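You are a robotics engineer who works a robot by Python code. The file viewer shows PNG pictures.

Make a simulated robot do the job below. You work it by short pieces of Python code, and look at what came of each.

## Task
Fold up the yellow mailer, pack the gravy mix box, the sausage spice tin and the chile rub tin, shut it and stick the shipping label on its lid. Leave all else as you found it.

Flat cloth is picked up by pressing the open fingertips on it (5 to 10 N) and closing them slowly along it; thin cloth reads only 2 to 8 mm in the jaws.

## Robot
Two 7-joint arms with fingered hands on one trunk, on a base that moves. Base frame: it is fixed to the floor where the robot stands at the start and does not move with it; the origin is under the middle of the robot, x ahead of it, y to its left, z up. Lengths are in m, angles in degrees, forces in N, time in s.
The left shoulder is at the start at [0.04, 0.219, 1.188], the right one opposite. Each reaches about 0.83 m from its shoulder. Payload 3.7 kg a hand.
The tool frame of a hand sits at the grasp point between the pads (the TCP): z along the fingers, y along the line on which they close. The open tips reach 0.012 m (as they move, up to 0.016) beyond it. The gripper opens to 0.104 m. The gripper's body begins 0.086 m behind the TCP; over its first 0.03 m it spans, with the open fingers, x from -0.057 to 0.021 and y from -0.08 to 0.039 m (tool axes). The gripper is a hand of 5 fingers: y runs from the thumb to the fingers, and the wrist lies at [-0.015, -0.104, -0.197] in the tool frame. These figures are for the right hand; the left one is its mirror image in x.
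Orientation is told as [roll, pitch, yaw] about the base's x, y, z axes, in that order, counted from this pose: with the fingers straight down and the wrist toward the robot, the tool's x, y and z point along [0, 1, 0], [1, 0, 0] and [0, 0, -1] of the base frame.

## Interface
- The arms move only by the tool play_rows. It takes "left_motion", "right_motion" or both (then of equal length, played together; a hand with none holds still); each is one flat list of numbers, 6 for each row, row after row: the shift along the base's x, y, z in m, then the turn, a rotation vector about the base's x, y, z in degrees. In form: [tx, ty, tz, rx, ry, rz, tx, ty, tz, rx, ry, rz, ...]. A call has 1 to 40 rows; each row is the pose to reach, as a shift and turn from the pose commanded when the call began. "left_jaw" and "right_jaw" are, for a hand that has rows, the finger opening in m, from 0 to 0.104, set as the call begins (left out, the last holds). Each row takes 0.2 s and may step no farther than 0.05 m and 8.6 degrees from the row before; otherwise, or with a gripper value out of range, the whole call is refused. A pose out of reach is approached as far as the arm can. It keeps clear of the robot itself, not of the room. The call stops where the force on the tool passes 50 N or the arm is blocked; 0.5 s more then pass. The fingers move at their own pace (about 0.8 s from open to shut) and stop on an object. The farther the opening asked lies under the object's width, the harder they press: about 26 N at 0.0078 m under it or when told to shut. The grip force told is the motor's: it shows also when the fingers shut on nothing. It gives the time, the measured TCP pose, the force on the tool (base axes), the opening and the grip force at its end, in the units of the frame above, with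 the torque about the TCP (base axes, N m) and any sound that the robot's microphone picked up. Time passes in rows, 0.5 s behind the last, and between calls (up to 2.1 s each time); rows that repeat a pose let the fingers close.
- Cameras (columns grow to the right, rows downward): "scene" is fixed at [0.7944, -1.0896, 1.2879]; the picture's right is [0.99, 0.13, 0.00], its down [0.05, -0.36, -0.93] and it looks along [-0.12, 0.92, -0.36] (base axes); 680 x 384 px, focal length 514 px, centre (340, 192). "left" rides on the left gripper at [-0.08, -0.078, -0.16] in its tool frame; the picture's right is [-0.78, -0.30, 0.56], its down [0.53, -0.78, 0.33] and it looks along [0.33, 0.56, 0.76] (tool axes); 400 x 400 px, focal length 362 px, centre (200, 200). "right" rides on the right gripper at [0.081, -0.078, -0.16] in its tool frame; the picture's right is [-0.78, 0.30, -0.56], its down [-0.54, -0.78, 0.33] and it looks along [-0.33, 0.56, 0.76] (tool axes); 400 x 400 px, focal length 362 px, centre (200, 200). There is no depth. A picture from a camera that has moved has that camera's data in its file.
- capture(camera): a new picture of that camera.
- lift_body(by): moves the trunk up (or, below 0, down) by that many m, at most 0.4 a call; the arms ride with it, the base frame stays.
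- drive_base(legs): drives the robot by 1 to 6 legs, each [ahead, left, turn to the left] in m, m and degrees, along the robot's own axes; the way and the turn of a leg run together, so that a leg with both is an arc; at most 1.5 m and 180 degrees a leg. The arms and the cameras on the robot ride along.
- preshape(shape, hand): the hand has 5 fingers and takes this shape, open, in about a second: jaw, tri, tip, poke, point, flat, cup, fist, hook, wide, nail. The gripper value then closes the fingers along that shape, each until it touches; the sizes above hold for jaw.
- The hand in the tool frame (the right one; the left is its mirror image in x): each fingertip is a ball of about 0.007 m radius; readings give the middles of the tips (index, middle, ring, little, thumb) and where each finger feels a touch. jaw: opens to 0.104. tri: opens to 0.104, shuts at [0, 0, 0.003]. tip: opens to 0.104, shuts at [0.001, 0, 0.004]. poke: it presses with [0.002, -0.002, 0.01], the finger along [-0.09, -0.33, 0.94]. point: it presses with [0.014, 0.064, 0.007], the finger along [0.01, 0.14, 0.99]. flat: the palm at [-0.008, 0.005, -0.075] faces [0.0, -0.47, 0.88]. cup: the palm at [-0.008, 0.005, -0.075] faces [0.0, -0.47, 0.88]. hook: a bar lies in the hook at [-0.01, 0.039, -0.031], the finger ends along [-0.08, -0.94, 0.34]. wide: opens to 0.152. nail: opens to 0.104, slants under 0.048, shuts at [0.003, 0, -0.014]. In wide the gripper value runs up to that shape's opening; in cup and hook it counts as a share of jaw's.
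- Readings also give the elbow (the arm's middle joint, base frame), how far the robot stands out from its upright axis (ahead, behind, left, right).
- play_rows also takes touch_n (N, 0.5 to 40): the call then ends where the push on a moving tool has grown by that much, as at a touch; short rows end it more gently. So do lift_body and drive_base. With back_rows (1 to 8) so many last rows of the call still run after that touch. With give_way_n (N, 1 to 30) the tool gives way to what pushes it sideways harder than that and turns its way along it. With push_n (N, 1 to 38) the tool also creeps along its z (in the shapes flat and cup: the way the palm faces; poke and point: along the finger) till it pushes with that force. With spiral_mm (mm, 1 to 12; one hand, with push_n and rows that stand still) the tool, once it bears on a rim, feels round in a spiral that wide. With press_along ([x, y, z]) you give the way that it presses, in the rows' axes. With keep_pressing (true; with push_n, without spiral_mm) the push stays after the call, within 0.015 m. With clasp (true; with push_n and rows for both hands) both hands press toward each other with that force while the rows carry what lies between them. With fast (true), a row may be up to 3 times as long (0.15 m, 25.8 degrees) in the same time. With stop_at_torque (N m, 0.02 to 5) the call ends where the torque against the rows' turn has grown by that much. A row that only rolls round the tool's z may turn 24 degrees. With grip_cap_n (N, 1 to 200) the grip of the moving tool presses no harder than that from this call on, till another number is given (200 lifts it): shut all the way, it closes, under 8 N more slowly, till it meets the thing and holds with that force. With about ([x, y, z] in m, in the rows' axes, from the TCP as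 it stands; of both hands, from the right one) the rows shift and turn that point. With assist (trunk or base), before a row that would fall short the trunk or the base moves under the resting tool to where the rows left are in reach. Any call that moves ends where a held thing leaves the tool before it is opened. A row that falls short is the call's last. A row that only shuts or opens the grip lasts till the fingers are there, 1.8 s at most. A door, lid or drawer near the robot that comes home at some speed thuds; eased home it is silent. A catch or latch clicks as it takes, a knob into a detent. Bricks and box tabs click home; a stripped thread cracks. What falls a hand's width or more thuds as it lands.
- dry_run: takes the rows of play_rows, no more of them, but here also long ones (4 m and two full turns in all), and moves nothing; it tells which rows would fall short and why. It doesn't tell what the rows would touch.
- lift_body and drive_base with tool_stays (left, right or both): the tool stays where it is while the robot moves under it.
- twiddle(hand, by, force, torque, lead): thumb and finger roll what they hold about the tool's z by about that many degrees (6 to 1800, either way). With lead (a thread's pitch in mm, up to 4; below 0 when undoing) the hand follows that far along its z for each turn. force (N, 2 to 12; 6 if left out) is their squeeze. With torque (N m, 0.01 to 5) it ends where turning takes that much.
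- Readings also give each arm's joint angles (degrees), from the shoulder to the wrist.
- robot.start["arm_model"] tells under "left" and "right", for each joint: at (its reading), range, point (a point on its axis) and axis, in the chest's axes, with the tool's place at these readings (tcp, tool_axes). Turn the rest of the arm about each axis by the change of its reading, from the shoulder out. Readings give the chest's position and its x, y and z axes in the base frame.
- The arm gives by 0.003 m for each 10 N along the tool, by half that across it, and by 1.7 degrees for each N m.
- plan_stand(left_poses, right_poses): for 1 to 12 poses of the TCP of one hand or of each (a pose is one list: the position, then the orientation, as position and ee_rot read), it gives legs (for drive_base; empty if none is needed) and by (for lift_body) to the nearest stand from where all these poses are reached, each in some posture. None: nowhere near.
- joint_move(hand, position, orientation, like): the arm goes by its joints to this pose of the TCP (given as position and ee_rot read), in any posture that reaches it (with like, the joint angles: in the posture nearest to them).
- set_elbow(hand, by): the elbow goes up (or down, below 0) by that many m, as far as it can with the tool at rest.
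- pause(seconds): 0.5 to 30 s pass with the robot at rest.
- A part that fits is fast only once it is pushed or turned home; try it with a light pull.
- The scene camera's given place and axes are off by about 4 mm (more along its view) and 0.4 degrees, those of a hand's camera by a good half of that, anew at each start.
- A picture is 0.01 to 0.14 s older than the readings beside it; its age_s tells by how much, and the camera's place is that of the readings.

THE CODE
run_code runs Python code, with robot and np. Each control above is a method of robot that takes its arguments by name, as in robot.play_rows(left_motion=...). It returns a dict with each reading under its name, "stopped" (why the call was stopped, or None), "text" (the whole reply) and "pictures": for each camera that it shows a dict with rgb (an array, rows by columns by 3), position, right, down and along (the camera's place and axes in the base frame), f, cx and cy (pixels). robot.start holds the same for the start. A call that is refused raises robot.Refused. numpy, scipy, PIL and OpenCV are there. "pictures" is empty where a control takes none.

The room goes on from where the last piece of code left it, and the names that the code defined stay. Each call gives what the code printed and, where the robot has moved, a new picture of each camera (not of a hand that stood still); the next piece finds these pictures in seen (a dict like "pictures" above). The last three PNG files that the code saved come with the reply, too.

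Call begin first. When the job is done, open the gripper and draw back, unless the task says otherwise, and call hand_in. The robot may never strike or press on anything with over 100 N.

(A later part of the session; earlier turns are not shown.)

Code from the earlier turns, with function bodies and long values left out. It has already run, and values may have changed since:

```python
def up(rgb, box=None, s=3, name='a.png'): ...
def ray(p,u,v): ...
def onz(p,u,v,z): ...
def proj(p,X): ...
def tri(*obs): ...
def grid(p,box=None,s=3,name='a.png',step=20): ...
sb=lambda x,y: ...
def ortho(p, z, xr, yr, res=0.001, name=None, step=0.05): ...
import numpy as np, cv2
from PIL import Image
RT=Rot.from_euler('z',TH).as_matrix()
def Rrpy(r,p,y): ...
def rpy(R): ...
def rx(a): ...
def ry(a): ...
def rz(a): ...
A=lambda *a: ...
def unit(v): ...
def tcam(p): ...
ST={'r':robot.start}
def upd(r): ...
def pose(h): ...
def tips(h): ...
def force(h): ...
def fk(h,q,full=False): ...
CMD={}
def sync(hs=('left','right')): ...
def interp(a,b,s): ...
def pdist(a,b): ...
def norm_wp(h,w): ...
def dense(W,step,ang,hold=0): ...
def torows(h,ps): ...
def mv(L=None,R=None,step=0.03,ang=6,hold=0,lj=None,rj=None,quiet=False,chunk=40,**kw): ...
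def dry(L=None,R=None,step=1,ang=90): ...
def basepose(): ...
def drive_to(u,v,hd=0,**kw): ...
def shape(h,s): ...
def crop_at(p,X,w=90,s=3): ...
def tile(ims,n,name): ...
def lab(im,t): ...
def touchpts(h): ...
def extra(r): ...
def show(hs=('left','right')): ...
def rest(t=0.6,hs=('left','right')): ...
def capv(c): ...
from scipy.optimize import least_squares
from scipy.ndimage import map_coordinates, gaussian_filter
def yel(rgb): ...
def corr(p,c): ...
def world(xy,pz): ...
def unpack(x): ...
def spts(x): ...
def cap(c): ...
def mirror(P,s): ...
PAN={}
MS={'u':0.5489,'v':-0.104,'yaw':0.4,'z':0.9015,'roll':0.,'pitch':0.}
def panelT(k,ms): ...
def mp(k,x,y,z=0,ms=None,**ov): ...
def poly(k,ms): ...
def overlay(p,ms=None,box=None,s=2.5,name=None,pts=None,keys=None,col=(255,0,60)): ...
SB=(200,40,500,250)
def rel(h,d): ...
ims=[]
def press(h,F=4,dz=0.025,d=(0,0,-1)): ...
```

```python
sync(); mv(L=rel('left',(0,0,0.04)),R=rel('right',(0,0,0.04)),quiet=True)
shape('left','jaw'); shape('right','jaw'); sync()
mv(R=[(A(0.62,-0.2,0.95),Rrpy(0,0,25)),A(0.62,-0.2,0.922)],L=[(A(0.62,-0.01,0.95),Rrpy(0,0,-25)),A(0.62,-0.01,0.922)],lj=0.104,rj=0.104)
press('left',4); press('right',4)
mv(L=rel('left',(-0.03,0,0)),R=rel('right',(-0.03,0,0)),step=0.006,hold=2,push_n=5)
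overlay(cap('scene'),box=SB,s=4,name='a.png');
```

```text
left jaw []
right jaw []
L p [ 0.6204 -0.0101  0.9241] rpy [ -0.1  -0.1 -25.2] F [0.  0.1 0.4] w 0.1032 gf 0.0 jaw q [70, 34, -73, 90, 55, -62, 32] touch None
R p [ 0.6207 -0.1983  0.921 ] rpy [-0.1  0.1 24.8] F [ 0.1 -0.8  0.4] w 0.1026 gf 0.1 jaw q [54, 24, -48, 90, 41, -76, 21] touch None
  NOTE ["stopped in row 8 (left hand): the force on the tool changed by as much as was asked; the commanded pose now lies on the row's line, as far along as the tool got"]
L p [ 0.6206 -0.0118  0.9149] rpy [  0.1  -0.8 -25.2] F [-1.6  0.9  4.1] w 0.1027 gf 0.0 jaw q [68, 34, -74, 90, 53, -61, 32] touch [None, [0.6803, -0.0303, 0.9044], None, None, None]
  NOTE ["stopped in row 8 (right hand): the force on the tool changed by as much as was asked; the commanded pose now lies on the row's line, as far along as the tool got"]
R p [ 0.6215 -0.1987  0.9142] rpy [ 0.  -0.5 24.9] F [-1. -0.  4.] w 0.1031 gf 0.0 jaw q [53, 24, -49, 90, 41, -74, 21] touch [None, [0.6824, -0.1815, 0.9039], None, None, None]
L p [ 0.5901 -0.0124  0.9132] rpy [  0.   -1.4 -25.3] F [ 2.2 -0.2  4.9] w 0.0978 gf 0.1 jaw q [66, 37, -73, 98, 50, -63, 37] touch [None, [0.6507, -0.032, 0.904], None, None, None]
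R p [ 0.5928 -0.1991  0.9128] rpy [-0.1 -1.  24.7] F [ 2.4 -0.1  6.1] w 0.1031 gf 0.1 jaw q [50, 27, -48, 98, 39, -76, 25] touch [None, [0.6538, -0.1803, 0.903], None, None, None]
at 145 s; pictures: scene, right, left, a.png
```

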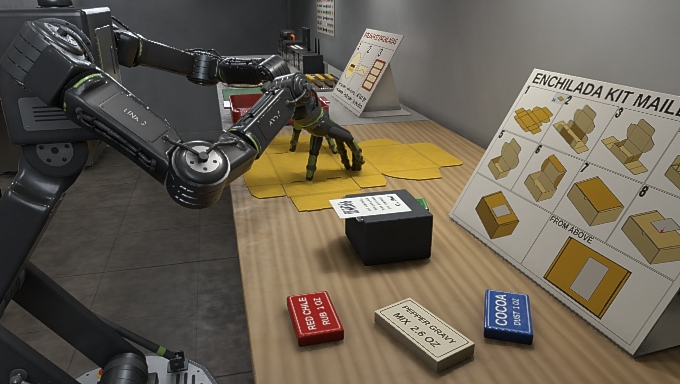

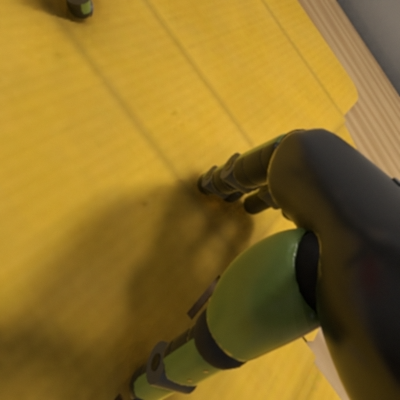

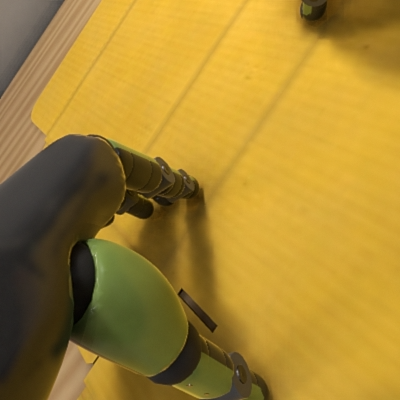

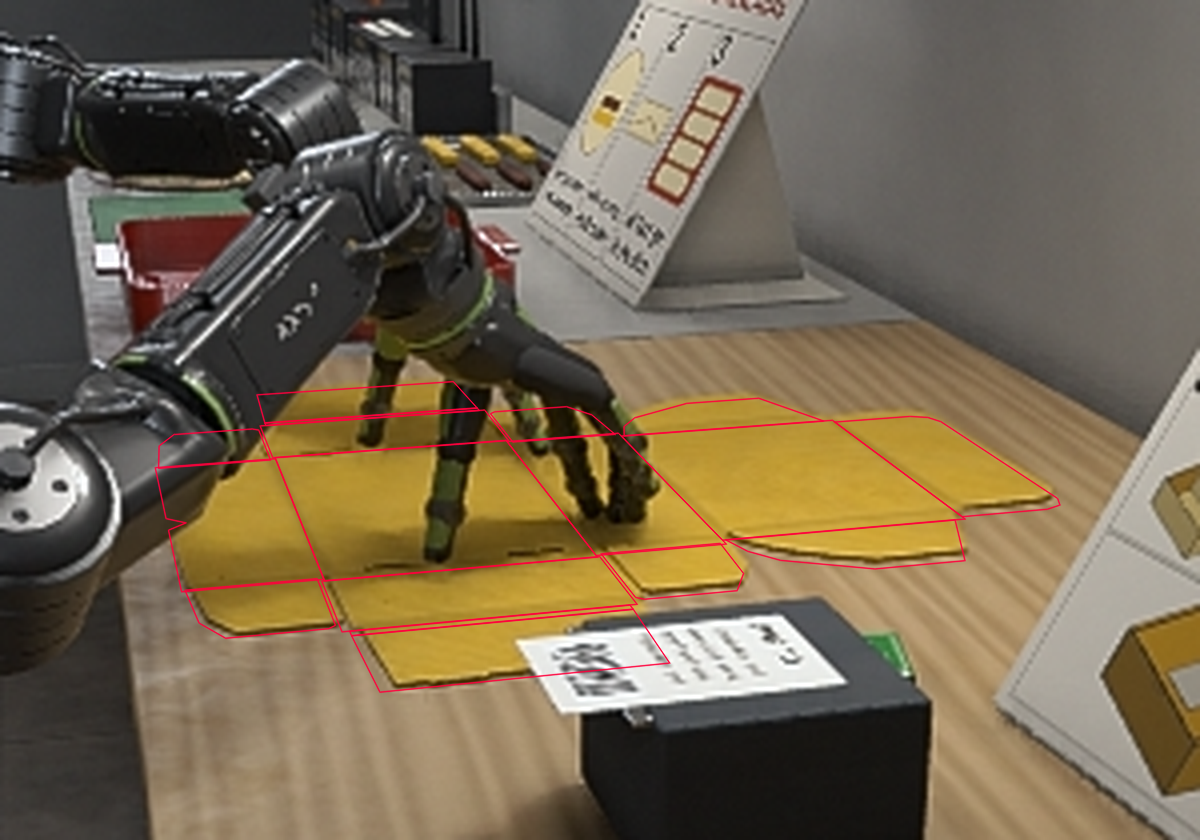

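```python
sync(); mv(L=rel('left',(0,0,0.04)),R=rel('right',(0,0,0.04)),quiet=True)
shape('left','flat'); shape('right','flat'); sync()
mv(R=[(A(0.58,-0.21,0.93),Rrpy(0,0,15)),A(0.58,-0.21,0.905)],L=[(A(0.58,0.0,0.93),Rrpy(0,0,-15)),A(0.58,0.0,0.905)])
press('left',3); press('right',3); print(ST['last'].get('right_touch'),ST['r']['right_fingertips'])
mv(L=rel('left',(-0.03,0,0)),R=rel('right',(-0.03,0,0)),step=0.006,hold=2,push_n=4,press_along=[0,0,-1])
overlay(cap('scene'),box=SB,s=4,name='a.png');
```

```text
left flat []
right flat []
L p [0.5805 0.0016 0.9055] rpy [ -0.2  -0.1 -15. ] F [0.5 0.  0.1] w 0.0001 gf 0.1 flat q [64, 38, -73, 102, 43, -69, 50] touch None
R p [ 0.5813 -0.2109  0.9052] rpy [ 0.1  0.1 15. ] F [-0.  -0.6  0.2] w 0.0 gf 0.1 flat q [47, 28, -48, 101, 33, -81, 35] touch None
  NOTE ["stopped in row 16 (left hand): the force on the tool changed by as much as was asked; the commanded pose now lies on the row's line, as far along as the tool got"]
L p [0.5811 0.0002 0.8894] rpy [ -0.2  -1.  -14.9] F [ 0.9 -0.1  2.5] w 0.0001 gf 0.1 flat q [63, 38, -74, 102, 41, -66, 51] touch [None, [0.6852, -0.0164, 0.9042], None, None, None]
  NOTE ["stopped in row 16 (right hand): the force on the tool changed by as much as was asked; the commanded pose now lies on the row's line, as far along as the tool got"]
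R p [ 0.582  -0.2108  0.8854] rpy [-0.1 -0.5 15.1] F [ 0.6 -0.6  3.6] w 0.0 gf 0.0 flat q [45, 28, -49, 100, 31, -78, 35] touch [None, [0.6888, -0.1933, 0.9012], None, None, None]
[None, [-0.011, 0.1077, -0.0148], None, None, None] [[0.0122, 0.0964, -0.0249], [-0.0114, 0.1073, -0.0201], [-0.033, 0.0971, -0.0238], [-0.0543, 0.0731, -0.0329], [0.0389, 0.0561, -0.0471]]
L p [0.5495 0.0003 0.8874] rpy [ -0.3  -0.8 -14.9] F [ 0.9 -0.1  3.5] w 0.0001 gf 0.0 flat q [62, 40, -74, 108, 39, -69, 54] touch [None, [0.6543, -0.0154, 0.9031], None, None, None]
R p [ 0.552  -0.2089  0.8889] rpy [ 0. -1. 15.] F [ 1.3 -0.1  5.1] w 0.0 gf 0.2 flat q [42, 30, -49, 108, 29, -81, 38] touch [None, [0.6569, -0.193, 0.903], None, None, None]
at 164 s; pictures: scene, right, left, a.png
```

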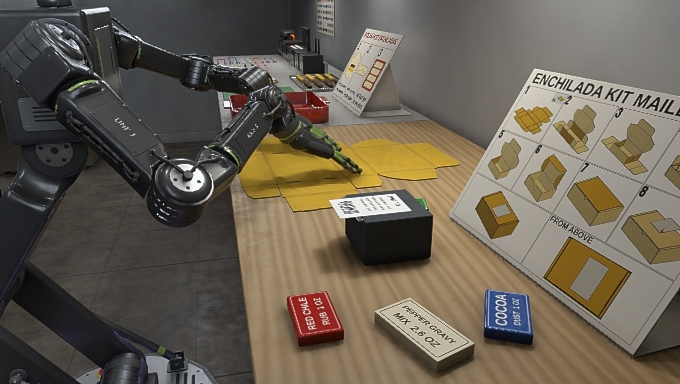

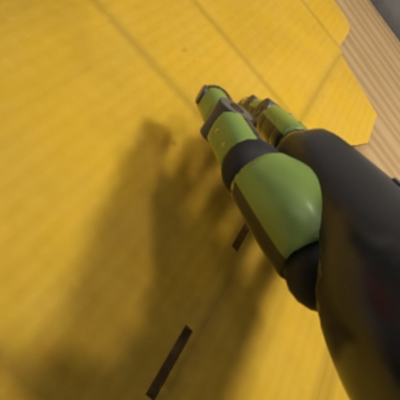

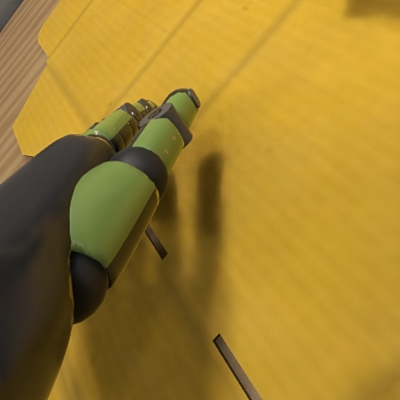

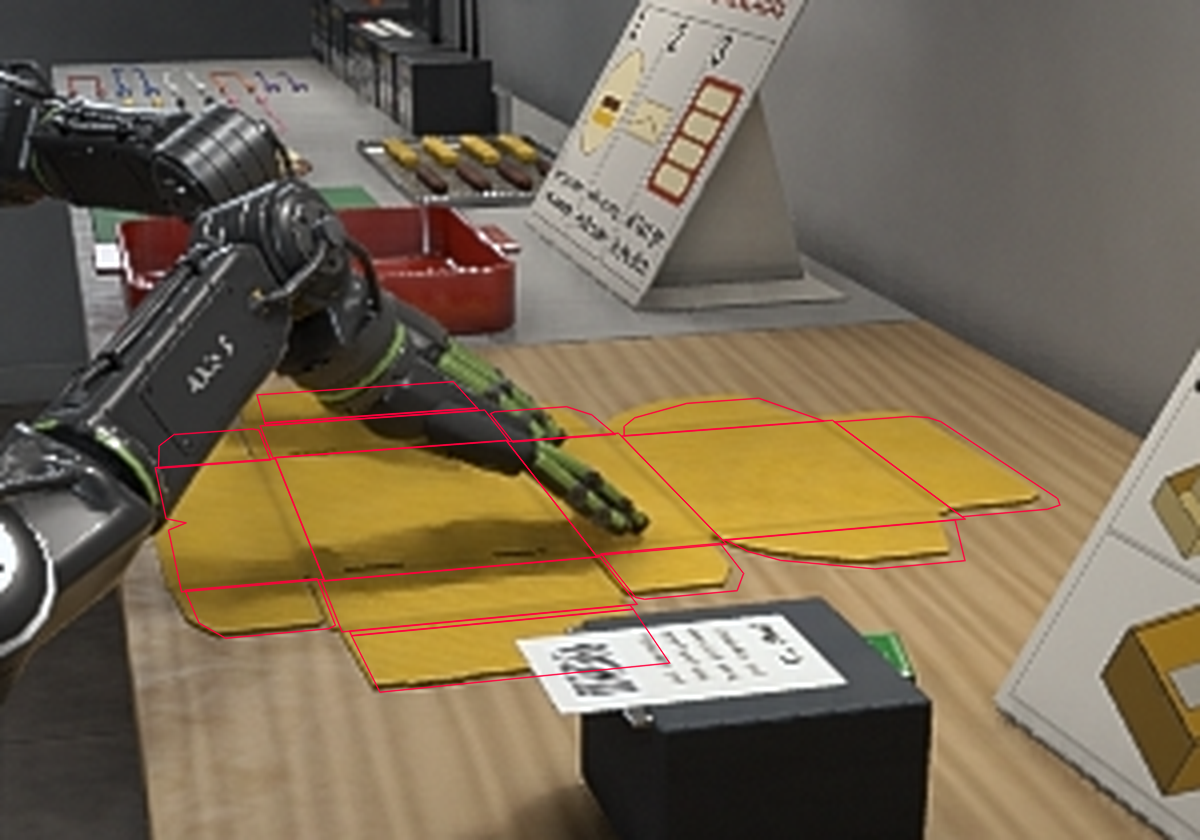

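```python
def silh(p,ms,sc=2):
    h,w=np.asarray(p['rgb']).shape[:2]; m=np.zeros((h*sc,w*sc),np.uint8)
    for k in PAN:
        P3=poly(k,ms); out=[]
        for a,b in zip(P3,np.roll(P3,-1,0)):
            da,db=(a-p['position'])@p['along']-0.03,(b-p['position'])@p['along']-0.03
            if da>=0: out.append(a)
            if da*db<0: out.append(a+(b-a)*da/(da-db))
        if len(out)>2: cv2.fillPoly(m,[np.clip((proj(p,np.array(out))*sc-0.5)*8,-1e6,1e6).astype(np.int32)],1,8,3)
    return cv2.morphologyEx(m,cv2.MORPH_CLOSE,np.ones((9,9),np.uint8))
def ymask(p):
    if '_y' not in p:
        f=np.asarray(p['rgb']).astype(float); r,g,b=f[...,0],f[...,1],f[...,2]
        y=(r-b)/(r+b+12); y=np.where((g>r*0.97)|(g<r*0.5),0,y)
        p['_y']=gaussian_filter(y,0.5)
    return p['_y']
ES=[]
for k in PAN:
    P=A(PAN[k][3])
    for a,b in zip(P,np.roll(P,-1,0)):
        n=int(np.linalg.norm(b-a)/0.008)
        for t in (np.arange(n)+0.5)/max(n,1): ES.append((k,np.r_[a+(b-a)*t,0],np.r_[unit(b-a),0]))
EK=np.array([e[0] for e in ES]);EP=np.array([e[1] for e in ES]);ED=np.array([e[2] for e in ES])
def epts(ms):
    W=np.zeros_like(EP);D=W.copy()
    for k in PAN:
        Rk,t=panelT(k,ms); i=EK==k; W[i]=EP[i]@Rk.T+t; D[i]=ED[i]@Rk.T
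    return W,D
def fit(ps,free,ms=None,rngs=(10,6,4,3),dark=70,store=True,verbose=True):
    ms=dict(MS if ms is None else ms)
    scl=np.array([0.002 if k in('u','v','z') else 1. for k in free]); x0=np.array([ms[k] for k in free])
    for rng in rngs:
        W,D=epts(ms); obs=[]
        for p in ps:
            Yi=ymask(p); h,w=Yi.shape; m=silh(p,ms); g=np.asarray(p['rgb'])[...,0].astype(float)
            ok=(W-p['position'])@p['along']>0.05
            a=proj(p,W); t=proj(p,W+D*0.001)-a; n=np.c_[-t[:,1],t[:,0]]; n/=np.linalg.norm(n,axis=1)[:,None]+1e-9
            ok&=(a[:,0]>rng+3)&(a[:,0]<w-rng-3)&(a[:,1]>rng+3)&(a[:,1]<h-rng-3)
            ss=np.arange(-rng,rng+0.01,0.25); idx=[];pts=[];ns=[]
            for k in np.where(ok)[0]:
                c1=((a[k]+2*n[k])*2).astype(int);c2=((a[k]-2*n[k])*2).astype(int)
                i1,i2=m[c1[1],c1[0]],m[c2[1],c2[0]]
                if i1==i2: continue
                nk=n[k] if i2 else -n[k]
                c=a[k]+ss[:,None]*nk-0.5; pr=map_coordinates(Yi,[c[:,1],c[:,0]],order=1)
                if pr[0]<0.44 or pr[-1]>0.38: continue
                mid=(pr[0]+pr[-1])/2; j=np.argmax(pr<mid); s0=ss[j-1]+0.25*(pr[j-1]-mid)/(pr[j-1]-pr[j])
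                c=a[k]+(s0+3)*nk
                if g[int(np.clip(c[1],0,h-1)),int(np.clip(c[0],0,w-1))]<dark: continue
                idx.append(k);pts.append(a[k]+s0*nk);ns.append(nk)
            obs.append((np.array(idx,int),np.array(pts).reshape(-1,2),np.array(ns).reshape(-1,2)))
        def res(x):
            m2=dict(ms); m2.update(zip(free,x)); W,_=epts(m2)
            return np.concatenate([((proj(p,W[i])-q)*n).sum(1) for p,(i,q,n) in zip(ps,obs) if len(i)]+[(x-x0)/scl*0.03])
        s=least_squares(res,np.array([ms[k] for k in free]),loss='cauchy',f_scale=max(0.8,rng/4),x_scale=scl)
        ms.update({k:float(v) for k,v in zip(free,s.x)})
    if verbose: print('fit',{k:round(ms[k],4 if k in('u','v','z') else 1) for k in free},'n',[len(o[0]) for o in obs],'med',round(float(np.median(np.abs(s.fun))),2))
    if store: MS.update(ms)
    return ms
def caps(cs=('scene','left','right')): return [cap(c) for c in cs]
def ov3(ps,name='a.png',ms=None,box=None):
    ims=[overlay(p,ms,box=(box or SB),s=4) if p['cam']=='scene' else overlay(p,ms,s=1.5) for p in ps]
    sc=[i for i,p in zip(ims,ps) if p['cam']=='scene']; hs=[i for i,p in zip(ims,ps) if p['cam']!='scene']
    rows=sc+([np.hstack(hs)] if hs else []); w=max(r.shape[1] for r in rows)
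    Image.fromarray(np.vstack([np.pad(r,((0,0),(0,w-r.shape[1]),(0,0))) for r in rows])).save(name)
MS['u']-=0.008
ps=caps(); fit(ps,['u','v','yaw'])
mv(L=rel('left',(-0.03,0,0)),R=rel('right',(-0.03,0,0)),step=0.004,hold=2,push_n=4,press_along=[0,0,-1])
MS['u']-=0.018
ps=caps(); fit(ps[:1],['u','v','yaw']); fit(ps,['u','v','yaw']); ov3(ps)
```

```text
fit {'u': 0.5407, 'v': -0.1015, 'yaw': 1.3} n [152, 29, 29] med 0.22
L p [0.5202 0.0004 0.8872] rpy [ -0.1  -0.8 -15. ] F [ 1.7 -0.   3.6] w 0.0001 gf 0.0 flat q [60, 42, -74, 115, 36, -72, 58] touch [None, [0.6255, -0.0169, 0.903], None, None, None]
R p [ 0.5216 -0.2115  0.8866] rpy [ 0.  -0.8 15.2] F [ 0.4 -0.2  3.9] w 0.0 gf 0.0 flat q [40, 32, -49, 114, 28, -84, 41] touch [None, [0.6266, -0.1949, 0.9021], None, None, None]
fit {'u': 0.5325, 'v': -0.1022, 'yaw': 1.6} n [167] med 0.2
fit {'u': 0.5328, 'v': -0.1026, 'yaw': 1.5} n [167, 34, 33] med 0.28
at 167 s; pictures: scene, right, left, a.png
```

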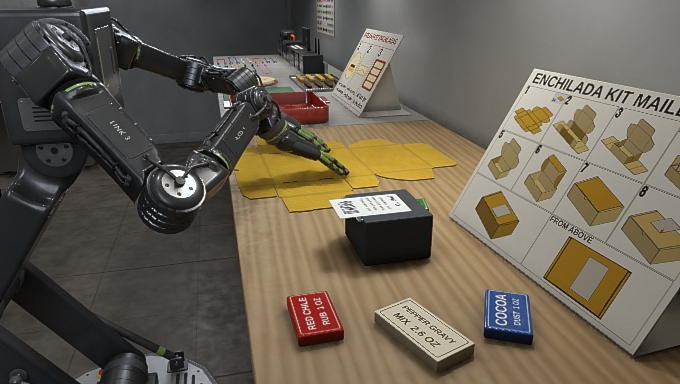

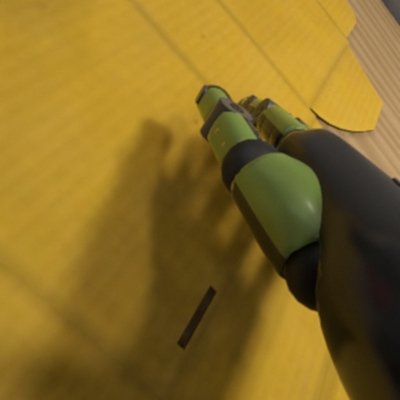

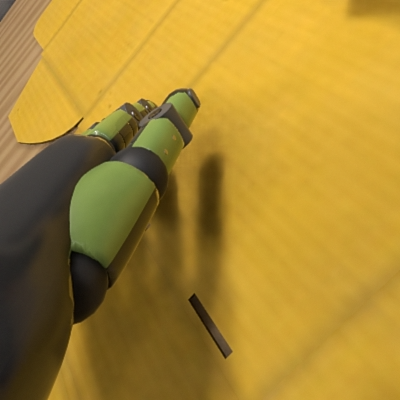

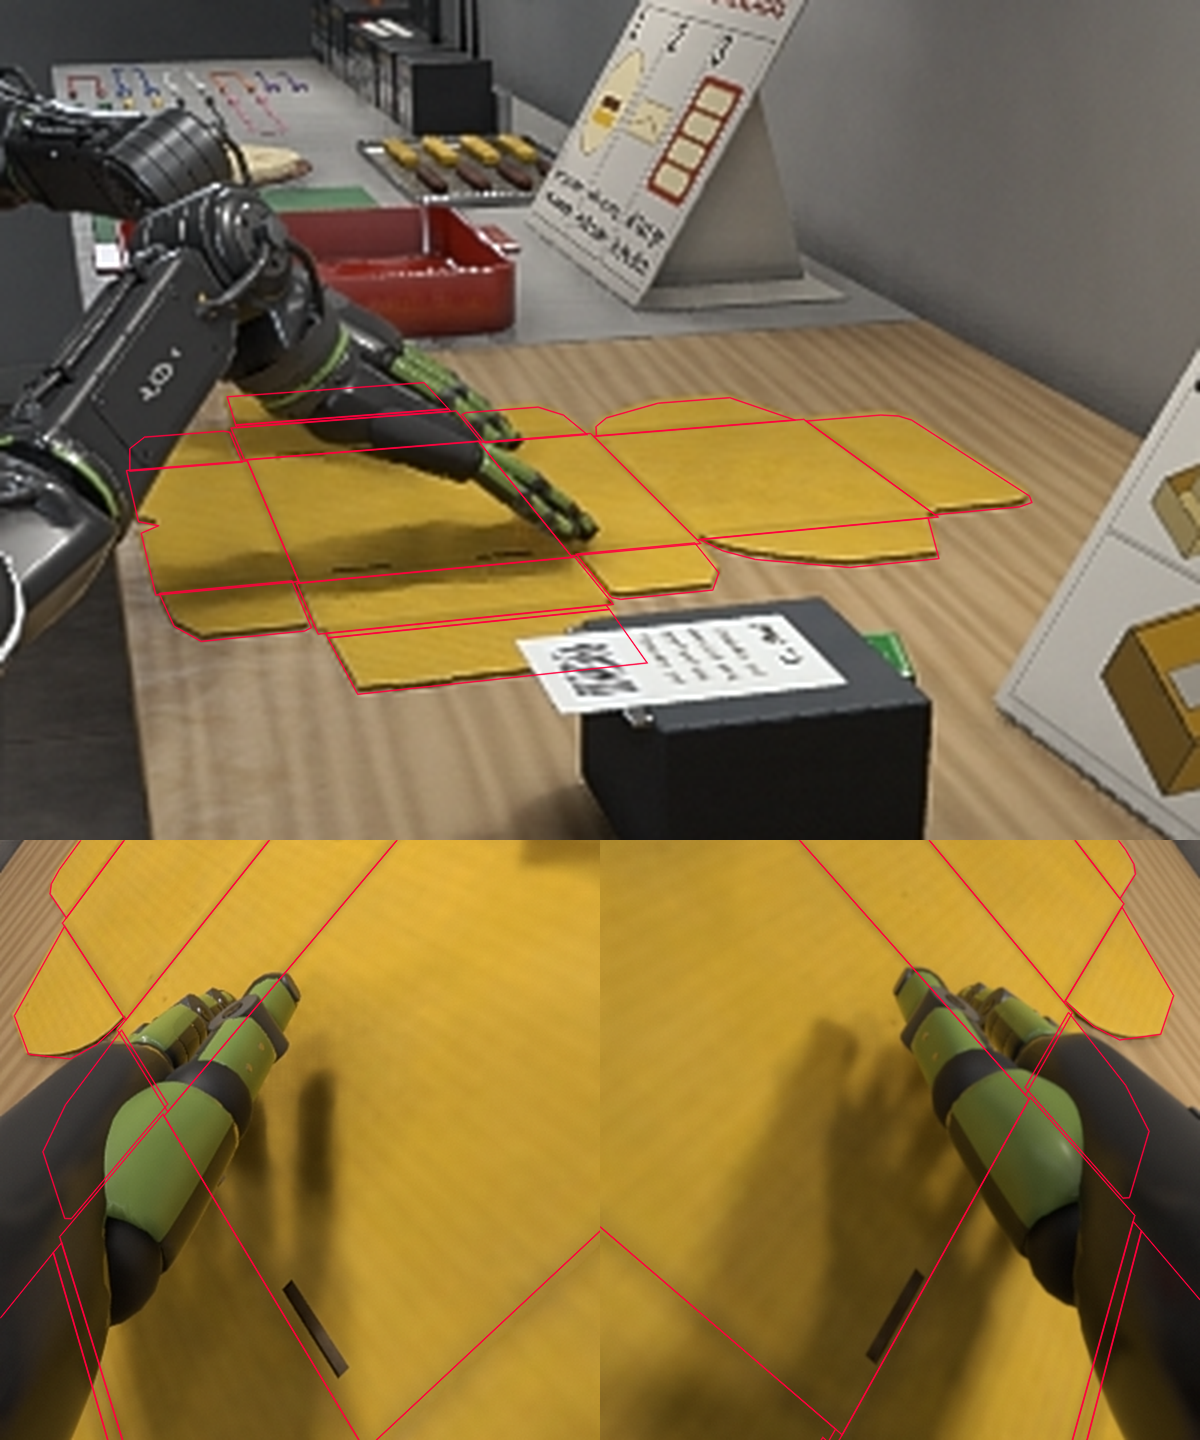

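```python
sync(); mv(L=rel('left',(0,0,0.06)),R=rel('right',(0,0,0.06)),quiet=True)
shape('left','nail'); shape('right','nail'); sync()
def tcp_for(X,Rm,t): return A(X)-Rm@A(t)
NI={'right':A(0.0015,0.030,-0.014),'left':A(-0.0015,0.030,-0.014)}
NT={'right':A(0.001,-0.031,-0.015),'left':A(-0.001,-0.031,-0.015)}
RL=Rrpy(0,5,-10);RR=Rrpy(0,5,10)
xl=mp('IL',0.09,0.23);xr=mp('IR',0.09,-0.23); print(xl,xr)
pl=tcp_for((xl[0],xl[1],0.916),RL,NI['left']);pr=tcp_for((xr[0],xr[1],0.916),RR,NI['right'])
mv(L=[(pl+A(0,0,0.05),RL),pl],R=[(pr+A(0,0,0.05),RR),pr],lj=0.045,rj=0.045)
press('left',2.5);press('right',2.5)
mv(L=rel('left',(-0.04,0,0)),R=rel('right',(-0.04,0,0)),step=0.005,hold=2,push_n=3,press_along=[0,0,-1])
MS['u']-=0.028
ps=caps(); fit(ps[:1],['u','v','yaw']); fit(ps,['u','v','yaw']); ov3(ps)
```

```text
left nail []
right nail []
[0.6167 0.1296 0.9015] [ 0.6288 -0.3302  0.9015]
L p [0.5878 0.1386 0.9058] rpy [ -0.    5.  -10.1] F [-0.2  0.2  0.2] w 0.0436 gf 0.0 nail q [63, 52, -68, 97, 56, -66, 35] touch None
R p [ 0.6016 -0.337   0.9052] rpy [ 0.2  5.  10.1] F [-0.5  0.1 -0.1] w 0.0448 gf 0.0 nail q [46, 38, -38, 94, 43, -80, 24] touch None
  NOTE ["stopped in row 10 (left hand): the force on the tool changed by as much as was asked; the commanded pose now lies on the row's line, as far along as the tool got"]
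L p [0.5876 0.1366 0.8959] rpy [ -0.1   4.6 -10.1] F [ 0.2 -0.8  4.2] w 0.0435 gf 0.1 nail q [62, 52, -68, 97, 55, -64, 35] touch [[0.6131, 0.1275, 0.8999], None, None, None, None]
  NOTE ["stopped in row 10 (right hand): the force on the tool changed by as much as was asked; the commanded pose now lies on the row's line, as far along as the tool got"]
R p [ 0.5999 -0.3374  0.8963] rpy [ 0.2  4.8 10.1] F [-0.4  0.8  2. ] w 0.0454 gf 0.0 nail q [45, 38, -39, 94, 43, -79, 24] touch [[0.6262, -0.3279, 0.8997], None, None, None, None]
L p [0.5479 0.1372 0.8954] rpy [ -0.1   4.4 -10. ] F [1.3 0.1 3.3] w 0.0439 gf 0.2 nail q [59, 57, -67, 107, 53, -65, 41] touch [[0.5734, 0.1279, 0.9005], None, None, None, None]
R p [ 0.5603 -0.3369  0.896 ] rpy [ 0.2  4.8 10.1] F [ 0.7 -0.3  2.2] w 0.0448 gf 0.0 nail q [40, 42, -37, 104, 42, -81, 28] touch [[0.5864, -0.3279, 0.901], None, None, None, None]
fit {'u': 0.5048, 'v': -0.1016, 'yaw': 1.5} n [124] med 0.22
fit {'u': 0.5038, 'v': -0.1036, 'yaw': 1.4} n [121, 30, 28] med 0.45
at 184 s; pictures: scene, right, left, a.png
```

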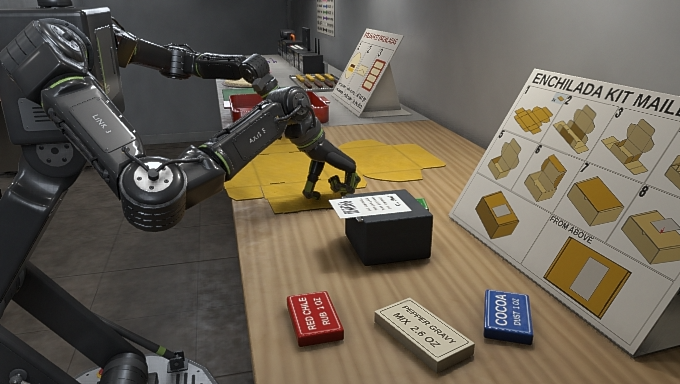

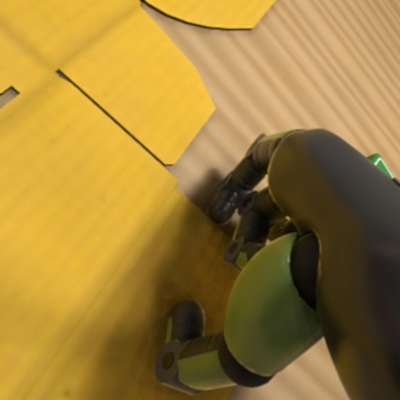

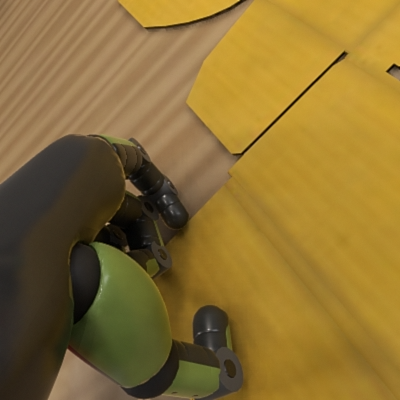

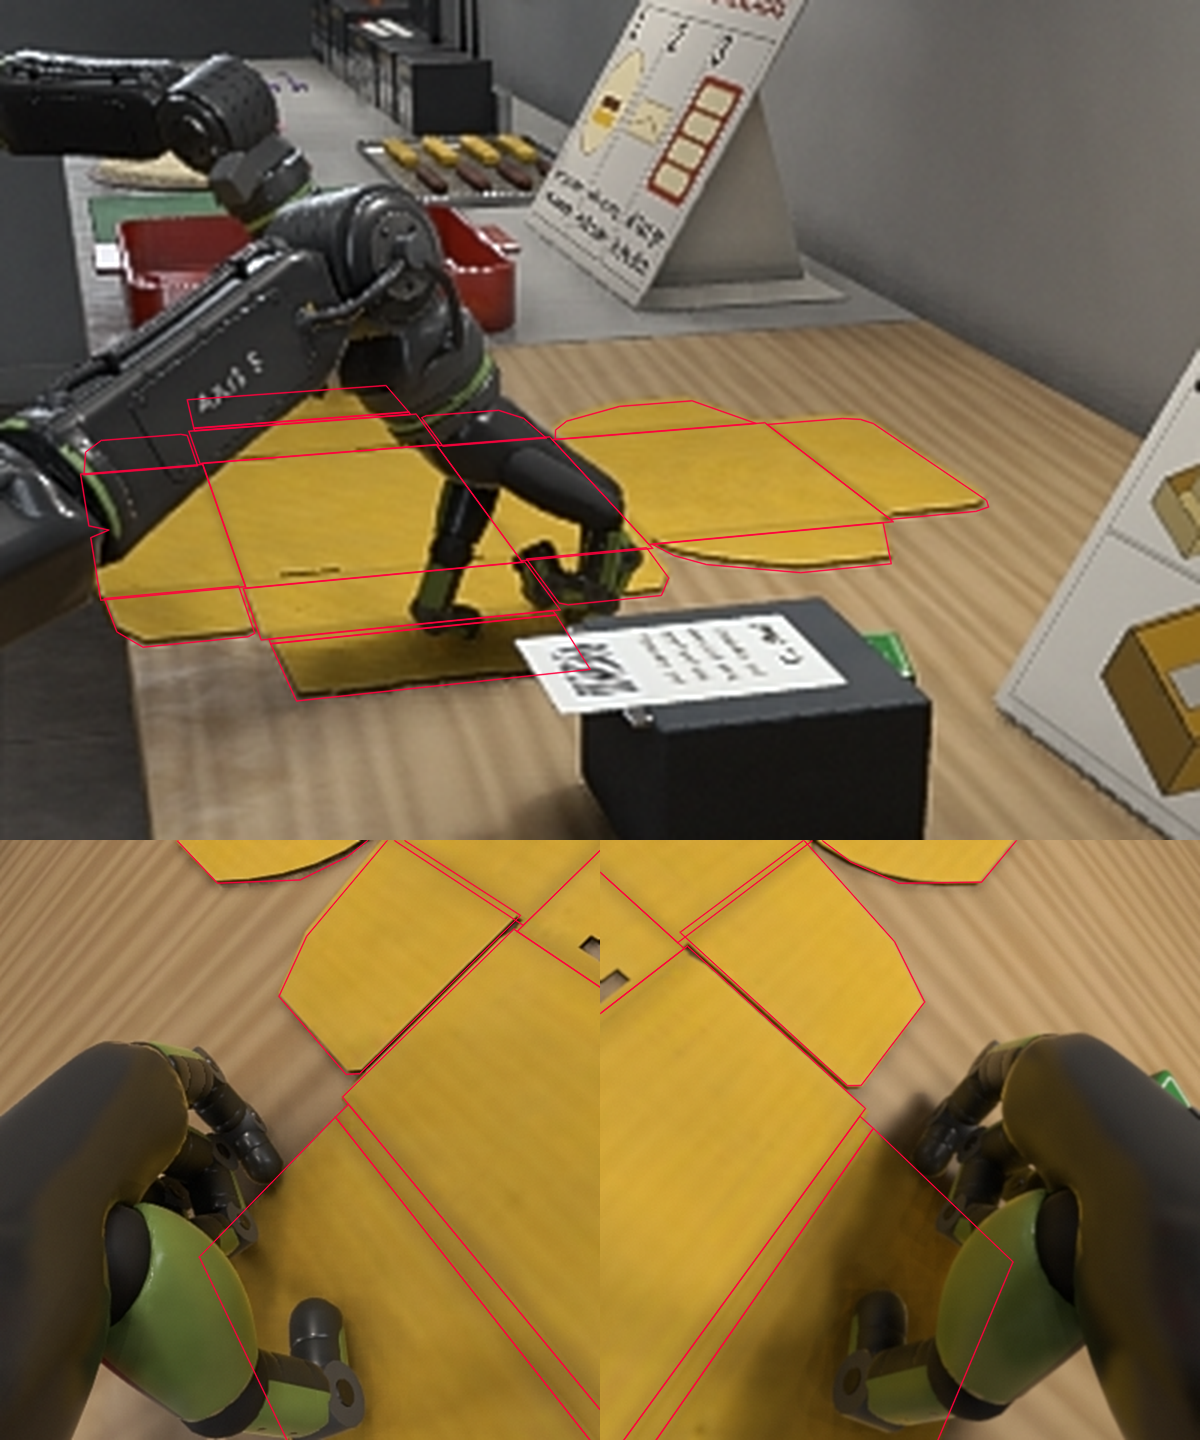

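```python
mv(L=rel('left',(-0.089,0,0)),R=rel('right',(-0.101,0,0)),step=0.006,hold=2,push_n=3,press_along=[0,0,-1])
mv(L=[rel('left',(0.01,0,0.005)),rel('left',(0.01,0.02,0.12))],R=[rel('right',(0.01,0,0.005)),rel('right',(0.01,-0.02,0.12))])
MS['u']-=0.095; MS['yaw']=0
drive_to(-0.06,-0.105)
ps=caps(); fit(ps[:1],['u','v','yaw']); fit(ps,['u','v','yaw','F']); ov3(ps,box=(170,40,470,250))
tile([ortho(p,0.9,(0.22,0.7),(-0.45,0.22),0.001) for p in ps[1:]],2,'b.png')
```

```text
L p [0.4589 0.1364 0.8967] rpy [ -0.1   4.4 -10. ] F [ 1.5 -0.2  3.9] w 0.0436 gf 0.1 nail q [52, 68, -66, 126, 48, -66, 51] touch [[0.4829, 0.1279, 0.902], None, None, None, None]
R p [ 0.4593 -0.3373  0.8961] rpy [ 0.2  4.7 10.1] F [1.1 0.2 3. ] w 0.0452 gf 0.1 nail q [27, 53, -33, 127, 42, -83, 39] touch [[0.4849, -0.3291, 0.9007], None, None, None, None]
L p [0.4685 0.1563 1.0133] rpy [ -0.1   4.6 -10.1] F [ 0.4 -0.9  0.4] w 0.0439 gf 0.0 nail q [66, 71, -56, 126, 68, -79, 42] touch None
R p [ 0.4693 -0.3568  1.0156] rpy [ 0.3  5.  10.2] F [-0.8  0.4  0.2] w 0.045 gf 0.0 nail q [44, 54, -26, 126, 59, -99, 37] touch None
base (array([-0.0619, -0.1035,  0.    ]), 0.0) None []
fit {'u': 0.4082, 'v': -0.1015, 'yaw': 0.5} n [153] med 0.21
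fit {'u': 0.4097, 'v': -0.1012, 'yaw': 0.2, 'F': 0.0} n [149, 52, 48] med 0.28
at 191 s; pictures: scene, right, left, a.png, b.png
```

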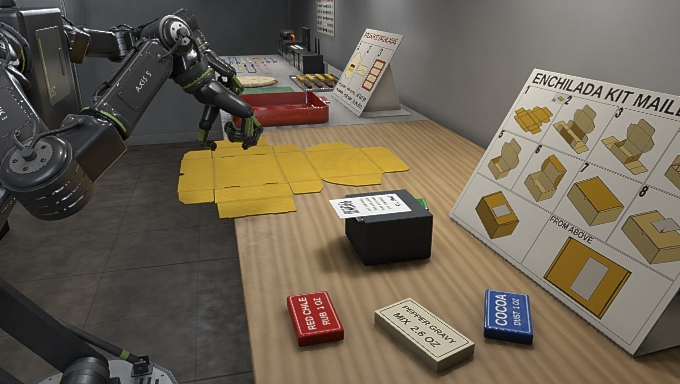

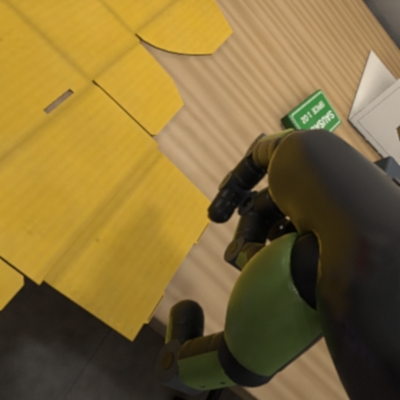

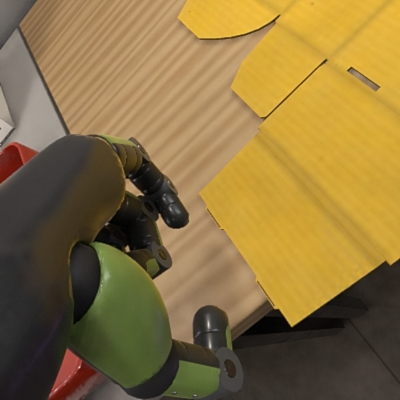

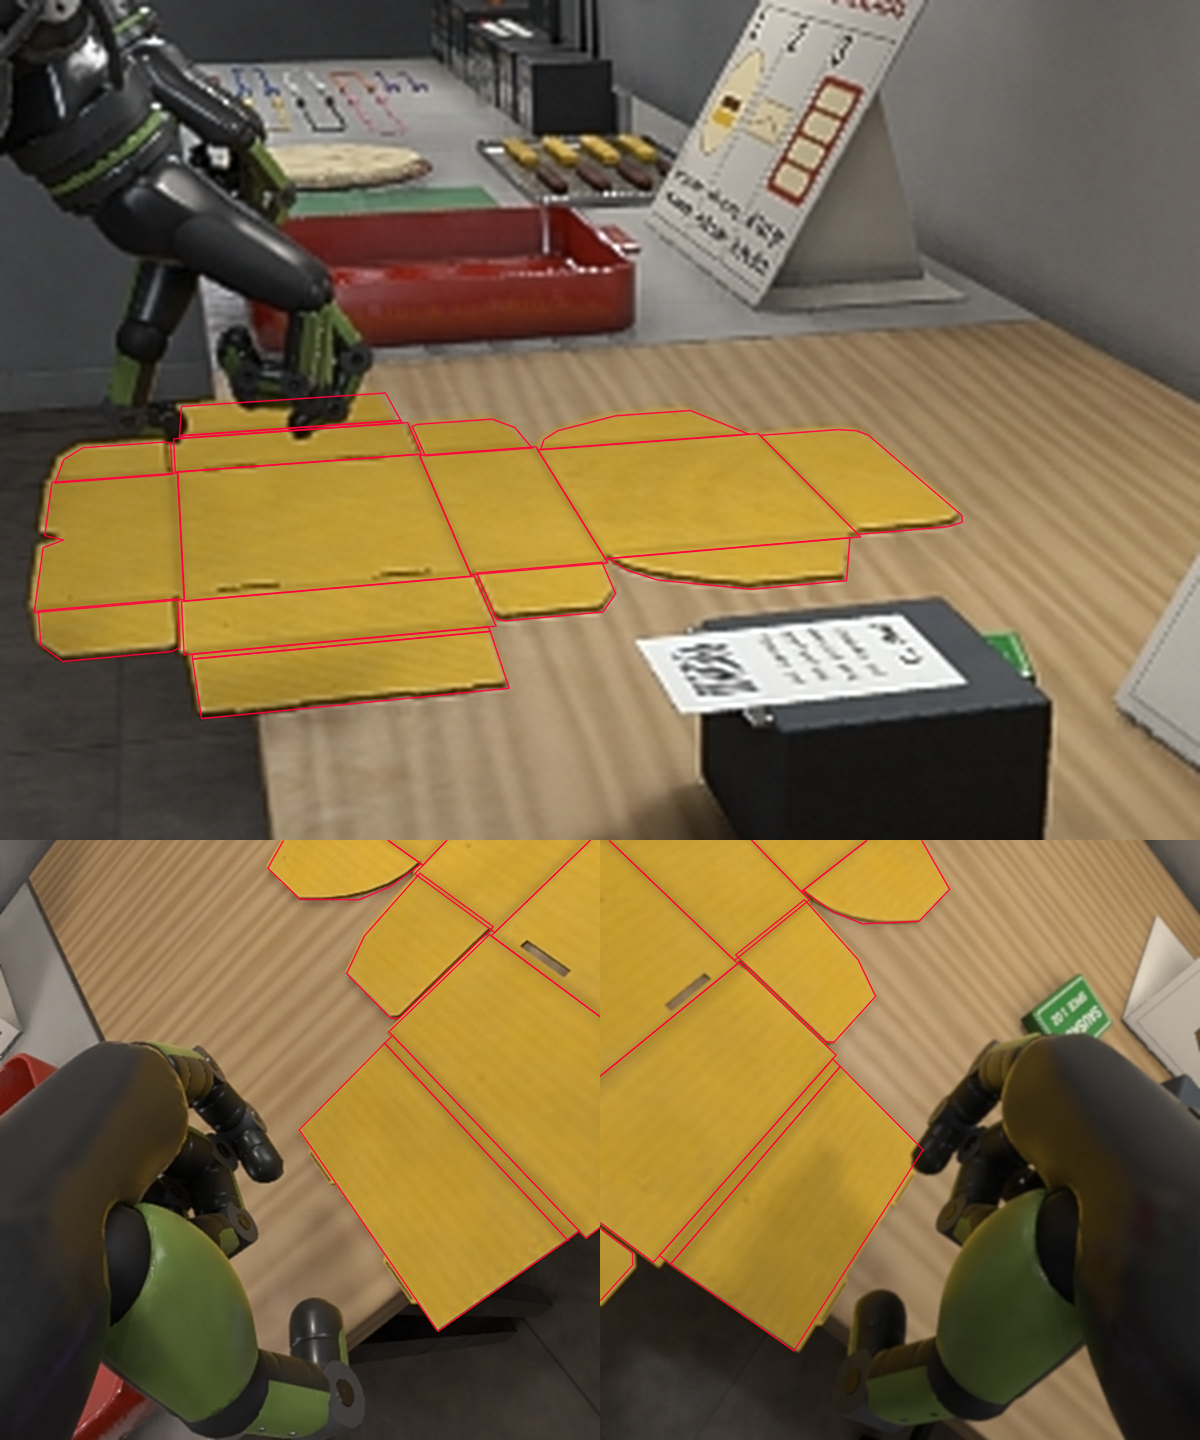

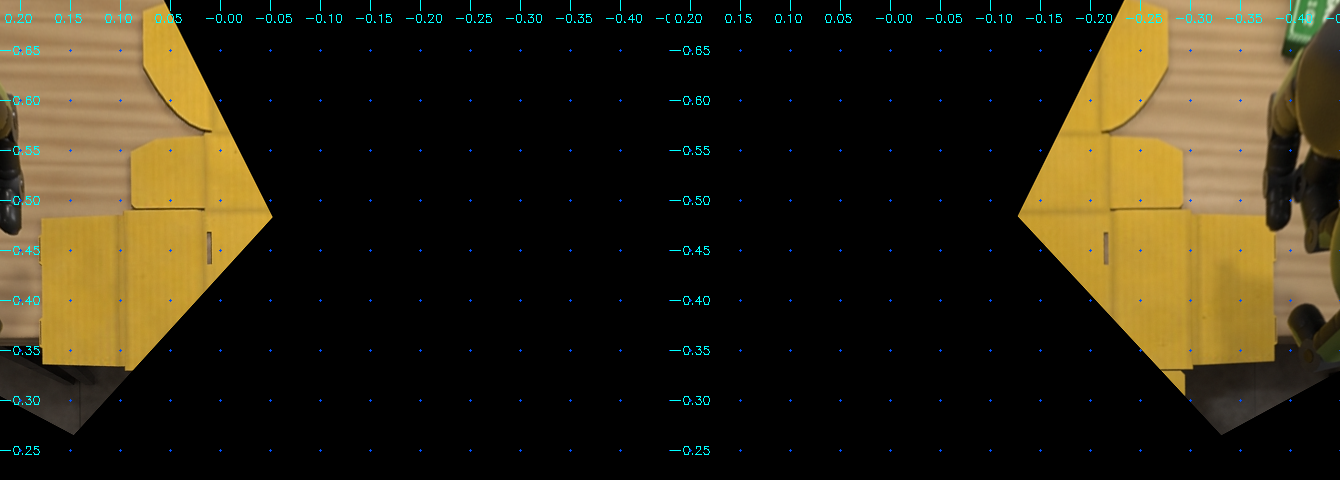

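```python
SB=(160,30,460,240)
drive_to(-0.14,-0.105)
shape('left','poke'); sync()
RLh=Rrpy(0,0,-65)
x=mp('base',0.01,0.05)
dry(L=[(A(x[0],x[1],0.97),RLh),A(x[0],x[1],0.92)])
def finger_pose(k,x,y,th,Rm,t,off=0.009,**ov):
    X=mp(k,x,y,-off,**{k:th},**ov); return (tcp_for(X,Rm,t),Rm)
RF=Rrpy(0,-25,15)
p0=finger_pose('F',-0.175,-0.06,0,RF,NT['right'],0.015); p1=finger_pose('F',-0.143,-0.06,0,RF,NT['right'],0.015)
print(p0,p1)
dry(R=[(p0[0]+A(0,0,0.08),RF),p0,p1])
```

```text
base (array([-0.1415, -0.1072,  0.    ]), 0.09999999999999787) None []
left poke []
every row is in reach
left fingertips at the last pose, as now bent (base frame): [[0.412, 0.099, 0.916], [0.414, 0.112, 0.961], [0.423, 0.126, 0.972], [0.431, 0.137, 0.975], [0.403, 0.096, 0.959]]
(array([ 0.2685, -0.154 ,  0.886 ]), array([[-0.2588,  0.8754,  0.4082],
       [ 0.9659,  0.2346,  0.1094],
       [ 0.    ,  0.4226, -0.9063]])) (array([ 0.3005, -0.1538,  0.886 ]), array([[-0.2588,  0.8754,  0.4082],
       [ 0.9659,  0.2346,  0.1094],
       [ 0.    ,  0.4226, -0.9063]]))
every row is in reach
right fingertips at the last pose, as now bent (base frame): [[0.352, -0.024, 0.91], [0.322, -0.058, 0.927], [0.326, -0.075, 0.933], [0.33, -0.086, 0.939], [0.308, -0.056, 0.887]]
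at 194 s; pictures: scene, right, left
```

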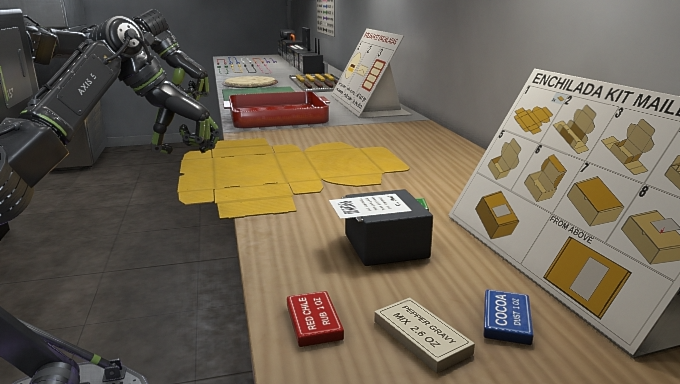

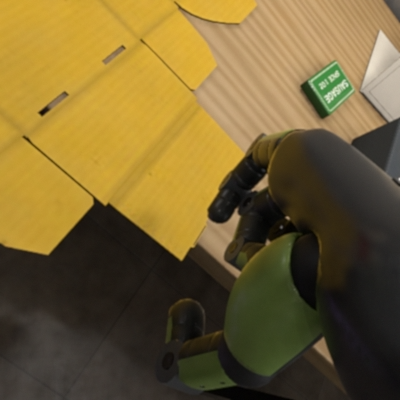

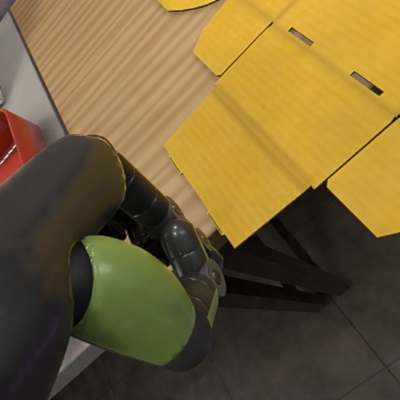

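```python
RF=Rrpy(0,-33,15)
p0=finger_pose('F',-0.175,-0.06,0,RF,NT['right'],0.014); p1=finger_pose('F',-0.143,-0.06,0,RF,NT['right'],0.014)
mv(L=[(A(x[0],x[1],0.98),RLh),A(x[0],x[1],0.925)],R=[(p0[0]+A(0,0,0.1),RF),(p0[0]+A(0,0,0.03),RF)])
press('left',6)
sync('right'); mv(R=[p0,p1],step=0.01); print(tips('right'))
for th in (5,10,20,30,45):
    mv(R=finger_pose('F',-0.143,-0.06,th,RF,NT['right']),step=0.005,hold=4)
MS['F']=45
ps=caps(); fit(ps,['F']); ov3(ps); show('left')
```

```text
!! left off by 0.0975 16.7
  NOTE ['right hand out of reach, approached as far as the arm can: row 7 (row 7: joint 4 at its end (1 is at the shoulder); short by 0.01 m and 2.0 degrees)']
L p [0.381  0.0107 0.9898] rpy [ -0.5   1.5 -48.4] F [0.3 1.  0.1] w 0.0 gf 0.0 poke q [69, 41, -61, 100, 74, -72, 4] touch None
R p [ 0.2771 -0.2242  0.9996] rpy [  0.4 -19.6  13. ] F [ 0.7 -0.2  0.6] w 0.045 gf 0.1 nail q [35, 40, -42, 144, 19, -91, 50] touch None
L p [0.3804 0.0121 0.9484] rpy [ -0.6   1.5 -48.3] F [-0.1 -0.3  0.3] w 0.0 gf 0.0 poke q [65, 42, -63, 99, 71, -66, 4] touch None
R p [ 0.2992 -0.1544  0.8933] rpy [  0.  -33.2  14.9] F [ 1.  -0.5 -0.4] w 0.045 gf 0.1 nail q [19, 33, -58, 128, -23, -65, 60] touch None
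[[ 0.3157 -0.1491  0.9206]
 [ 0.2736 -0.1705  0.9303]
 [ 0.2709 -0.1879  0.935 ]
 [ 0.2686 -0.2002  0.9404]
 [ 0.2662 -0.1619  0.8896]]
R p [ 0.299  -0.1543  0.9038] rpy [  0.  -33.2  14.9] F [-0.2  0.2 -0.2] w 0.045 gf 0.0 nail q [20, 33, -58, 130, -22, -66, 59] touch [None, None, None, None, [0.2674, -0.1615, 0.9072]]
R p [ 0.2987 -0.1543  0.9081] rpy [  0.  -33.2  14.9] F [ 0.1 -0.  -0.5] w 0.045 gf 0.1 nail q [20, 33, -58, 130, -21, -67, 58] touch [None, None, None, None, [0.2656, -0.162, 0.9124]]
R p [ 0.2996 -0.1541  0.9194] rpy [  0.  -33.2  14.9] F [-0.2  0.2 -0.5] w 0.045 gf 0.0 nail q [22, 32, -57, 132, -19, -69, 57] touch [None, None, None, None, [0.2678, -0.1615, 0.922]]
R p [ 0.3038 -0.1529  0.9309] rpy [  0.  -33.2  14.9] F [-0.1  0.  -0.6] w 0.0453 gf 0.0 nail q [23, 32, -56, 132, -17, -70, 55] touch [None, None, None, None, [0.272, -0.1604, 0.9337]]
R p [ 0.3124 -0.1546  0.946 ] rpy [  0.  -33.2  14.9] F [ 0.   0.2 -0.6] w 0.0446 gf 0.1 nail q [26, 31, -55, 132, -14, -72, 54] touch [None, None, None, None, [0.2803, -0.1615, 0.9489]]
fit {'F': 34.4} n [71, 5, 27] med 1.56
L p [0.3805 0.0124 0.9483] rpy [ -0.6   1.5 -48.3] F [-0.  -0.   0.3] w 0.0 gf 0.1 poke q [65, 42, -63, 99, 71, -66, 4] touch None
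at 216 s; pictures: scene, right, left, a.png
```

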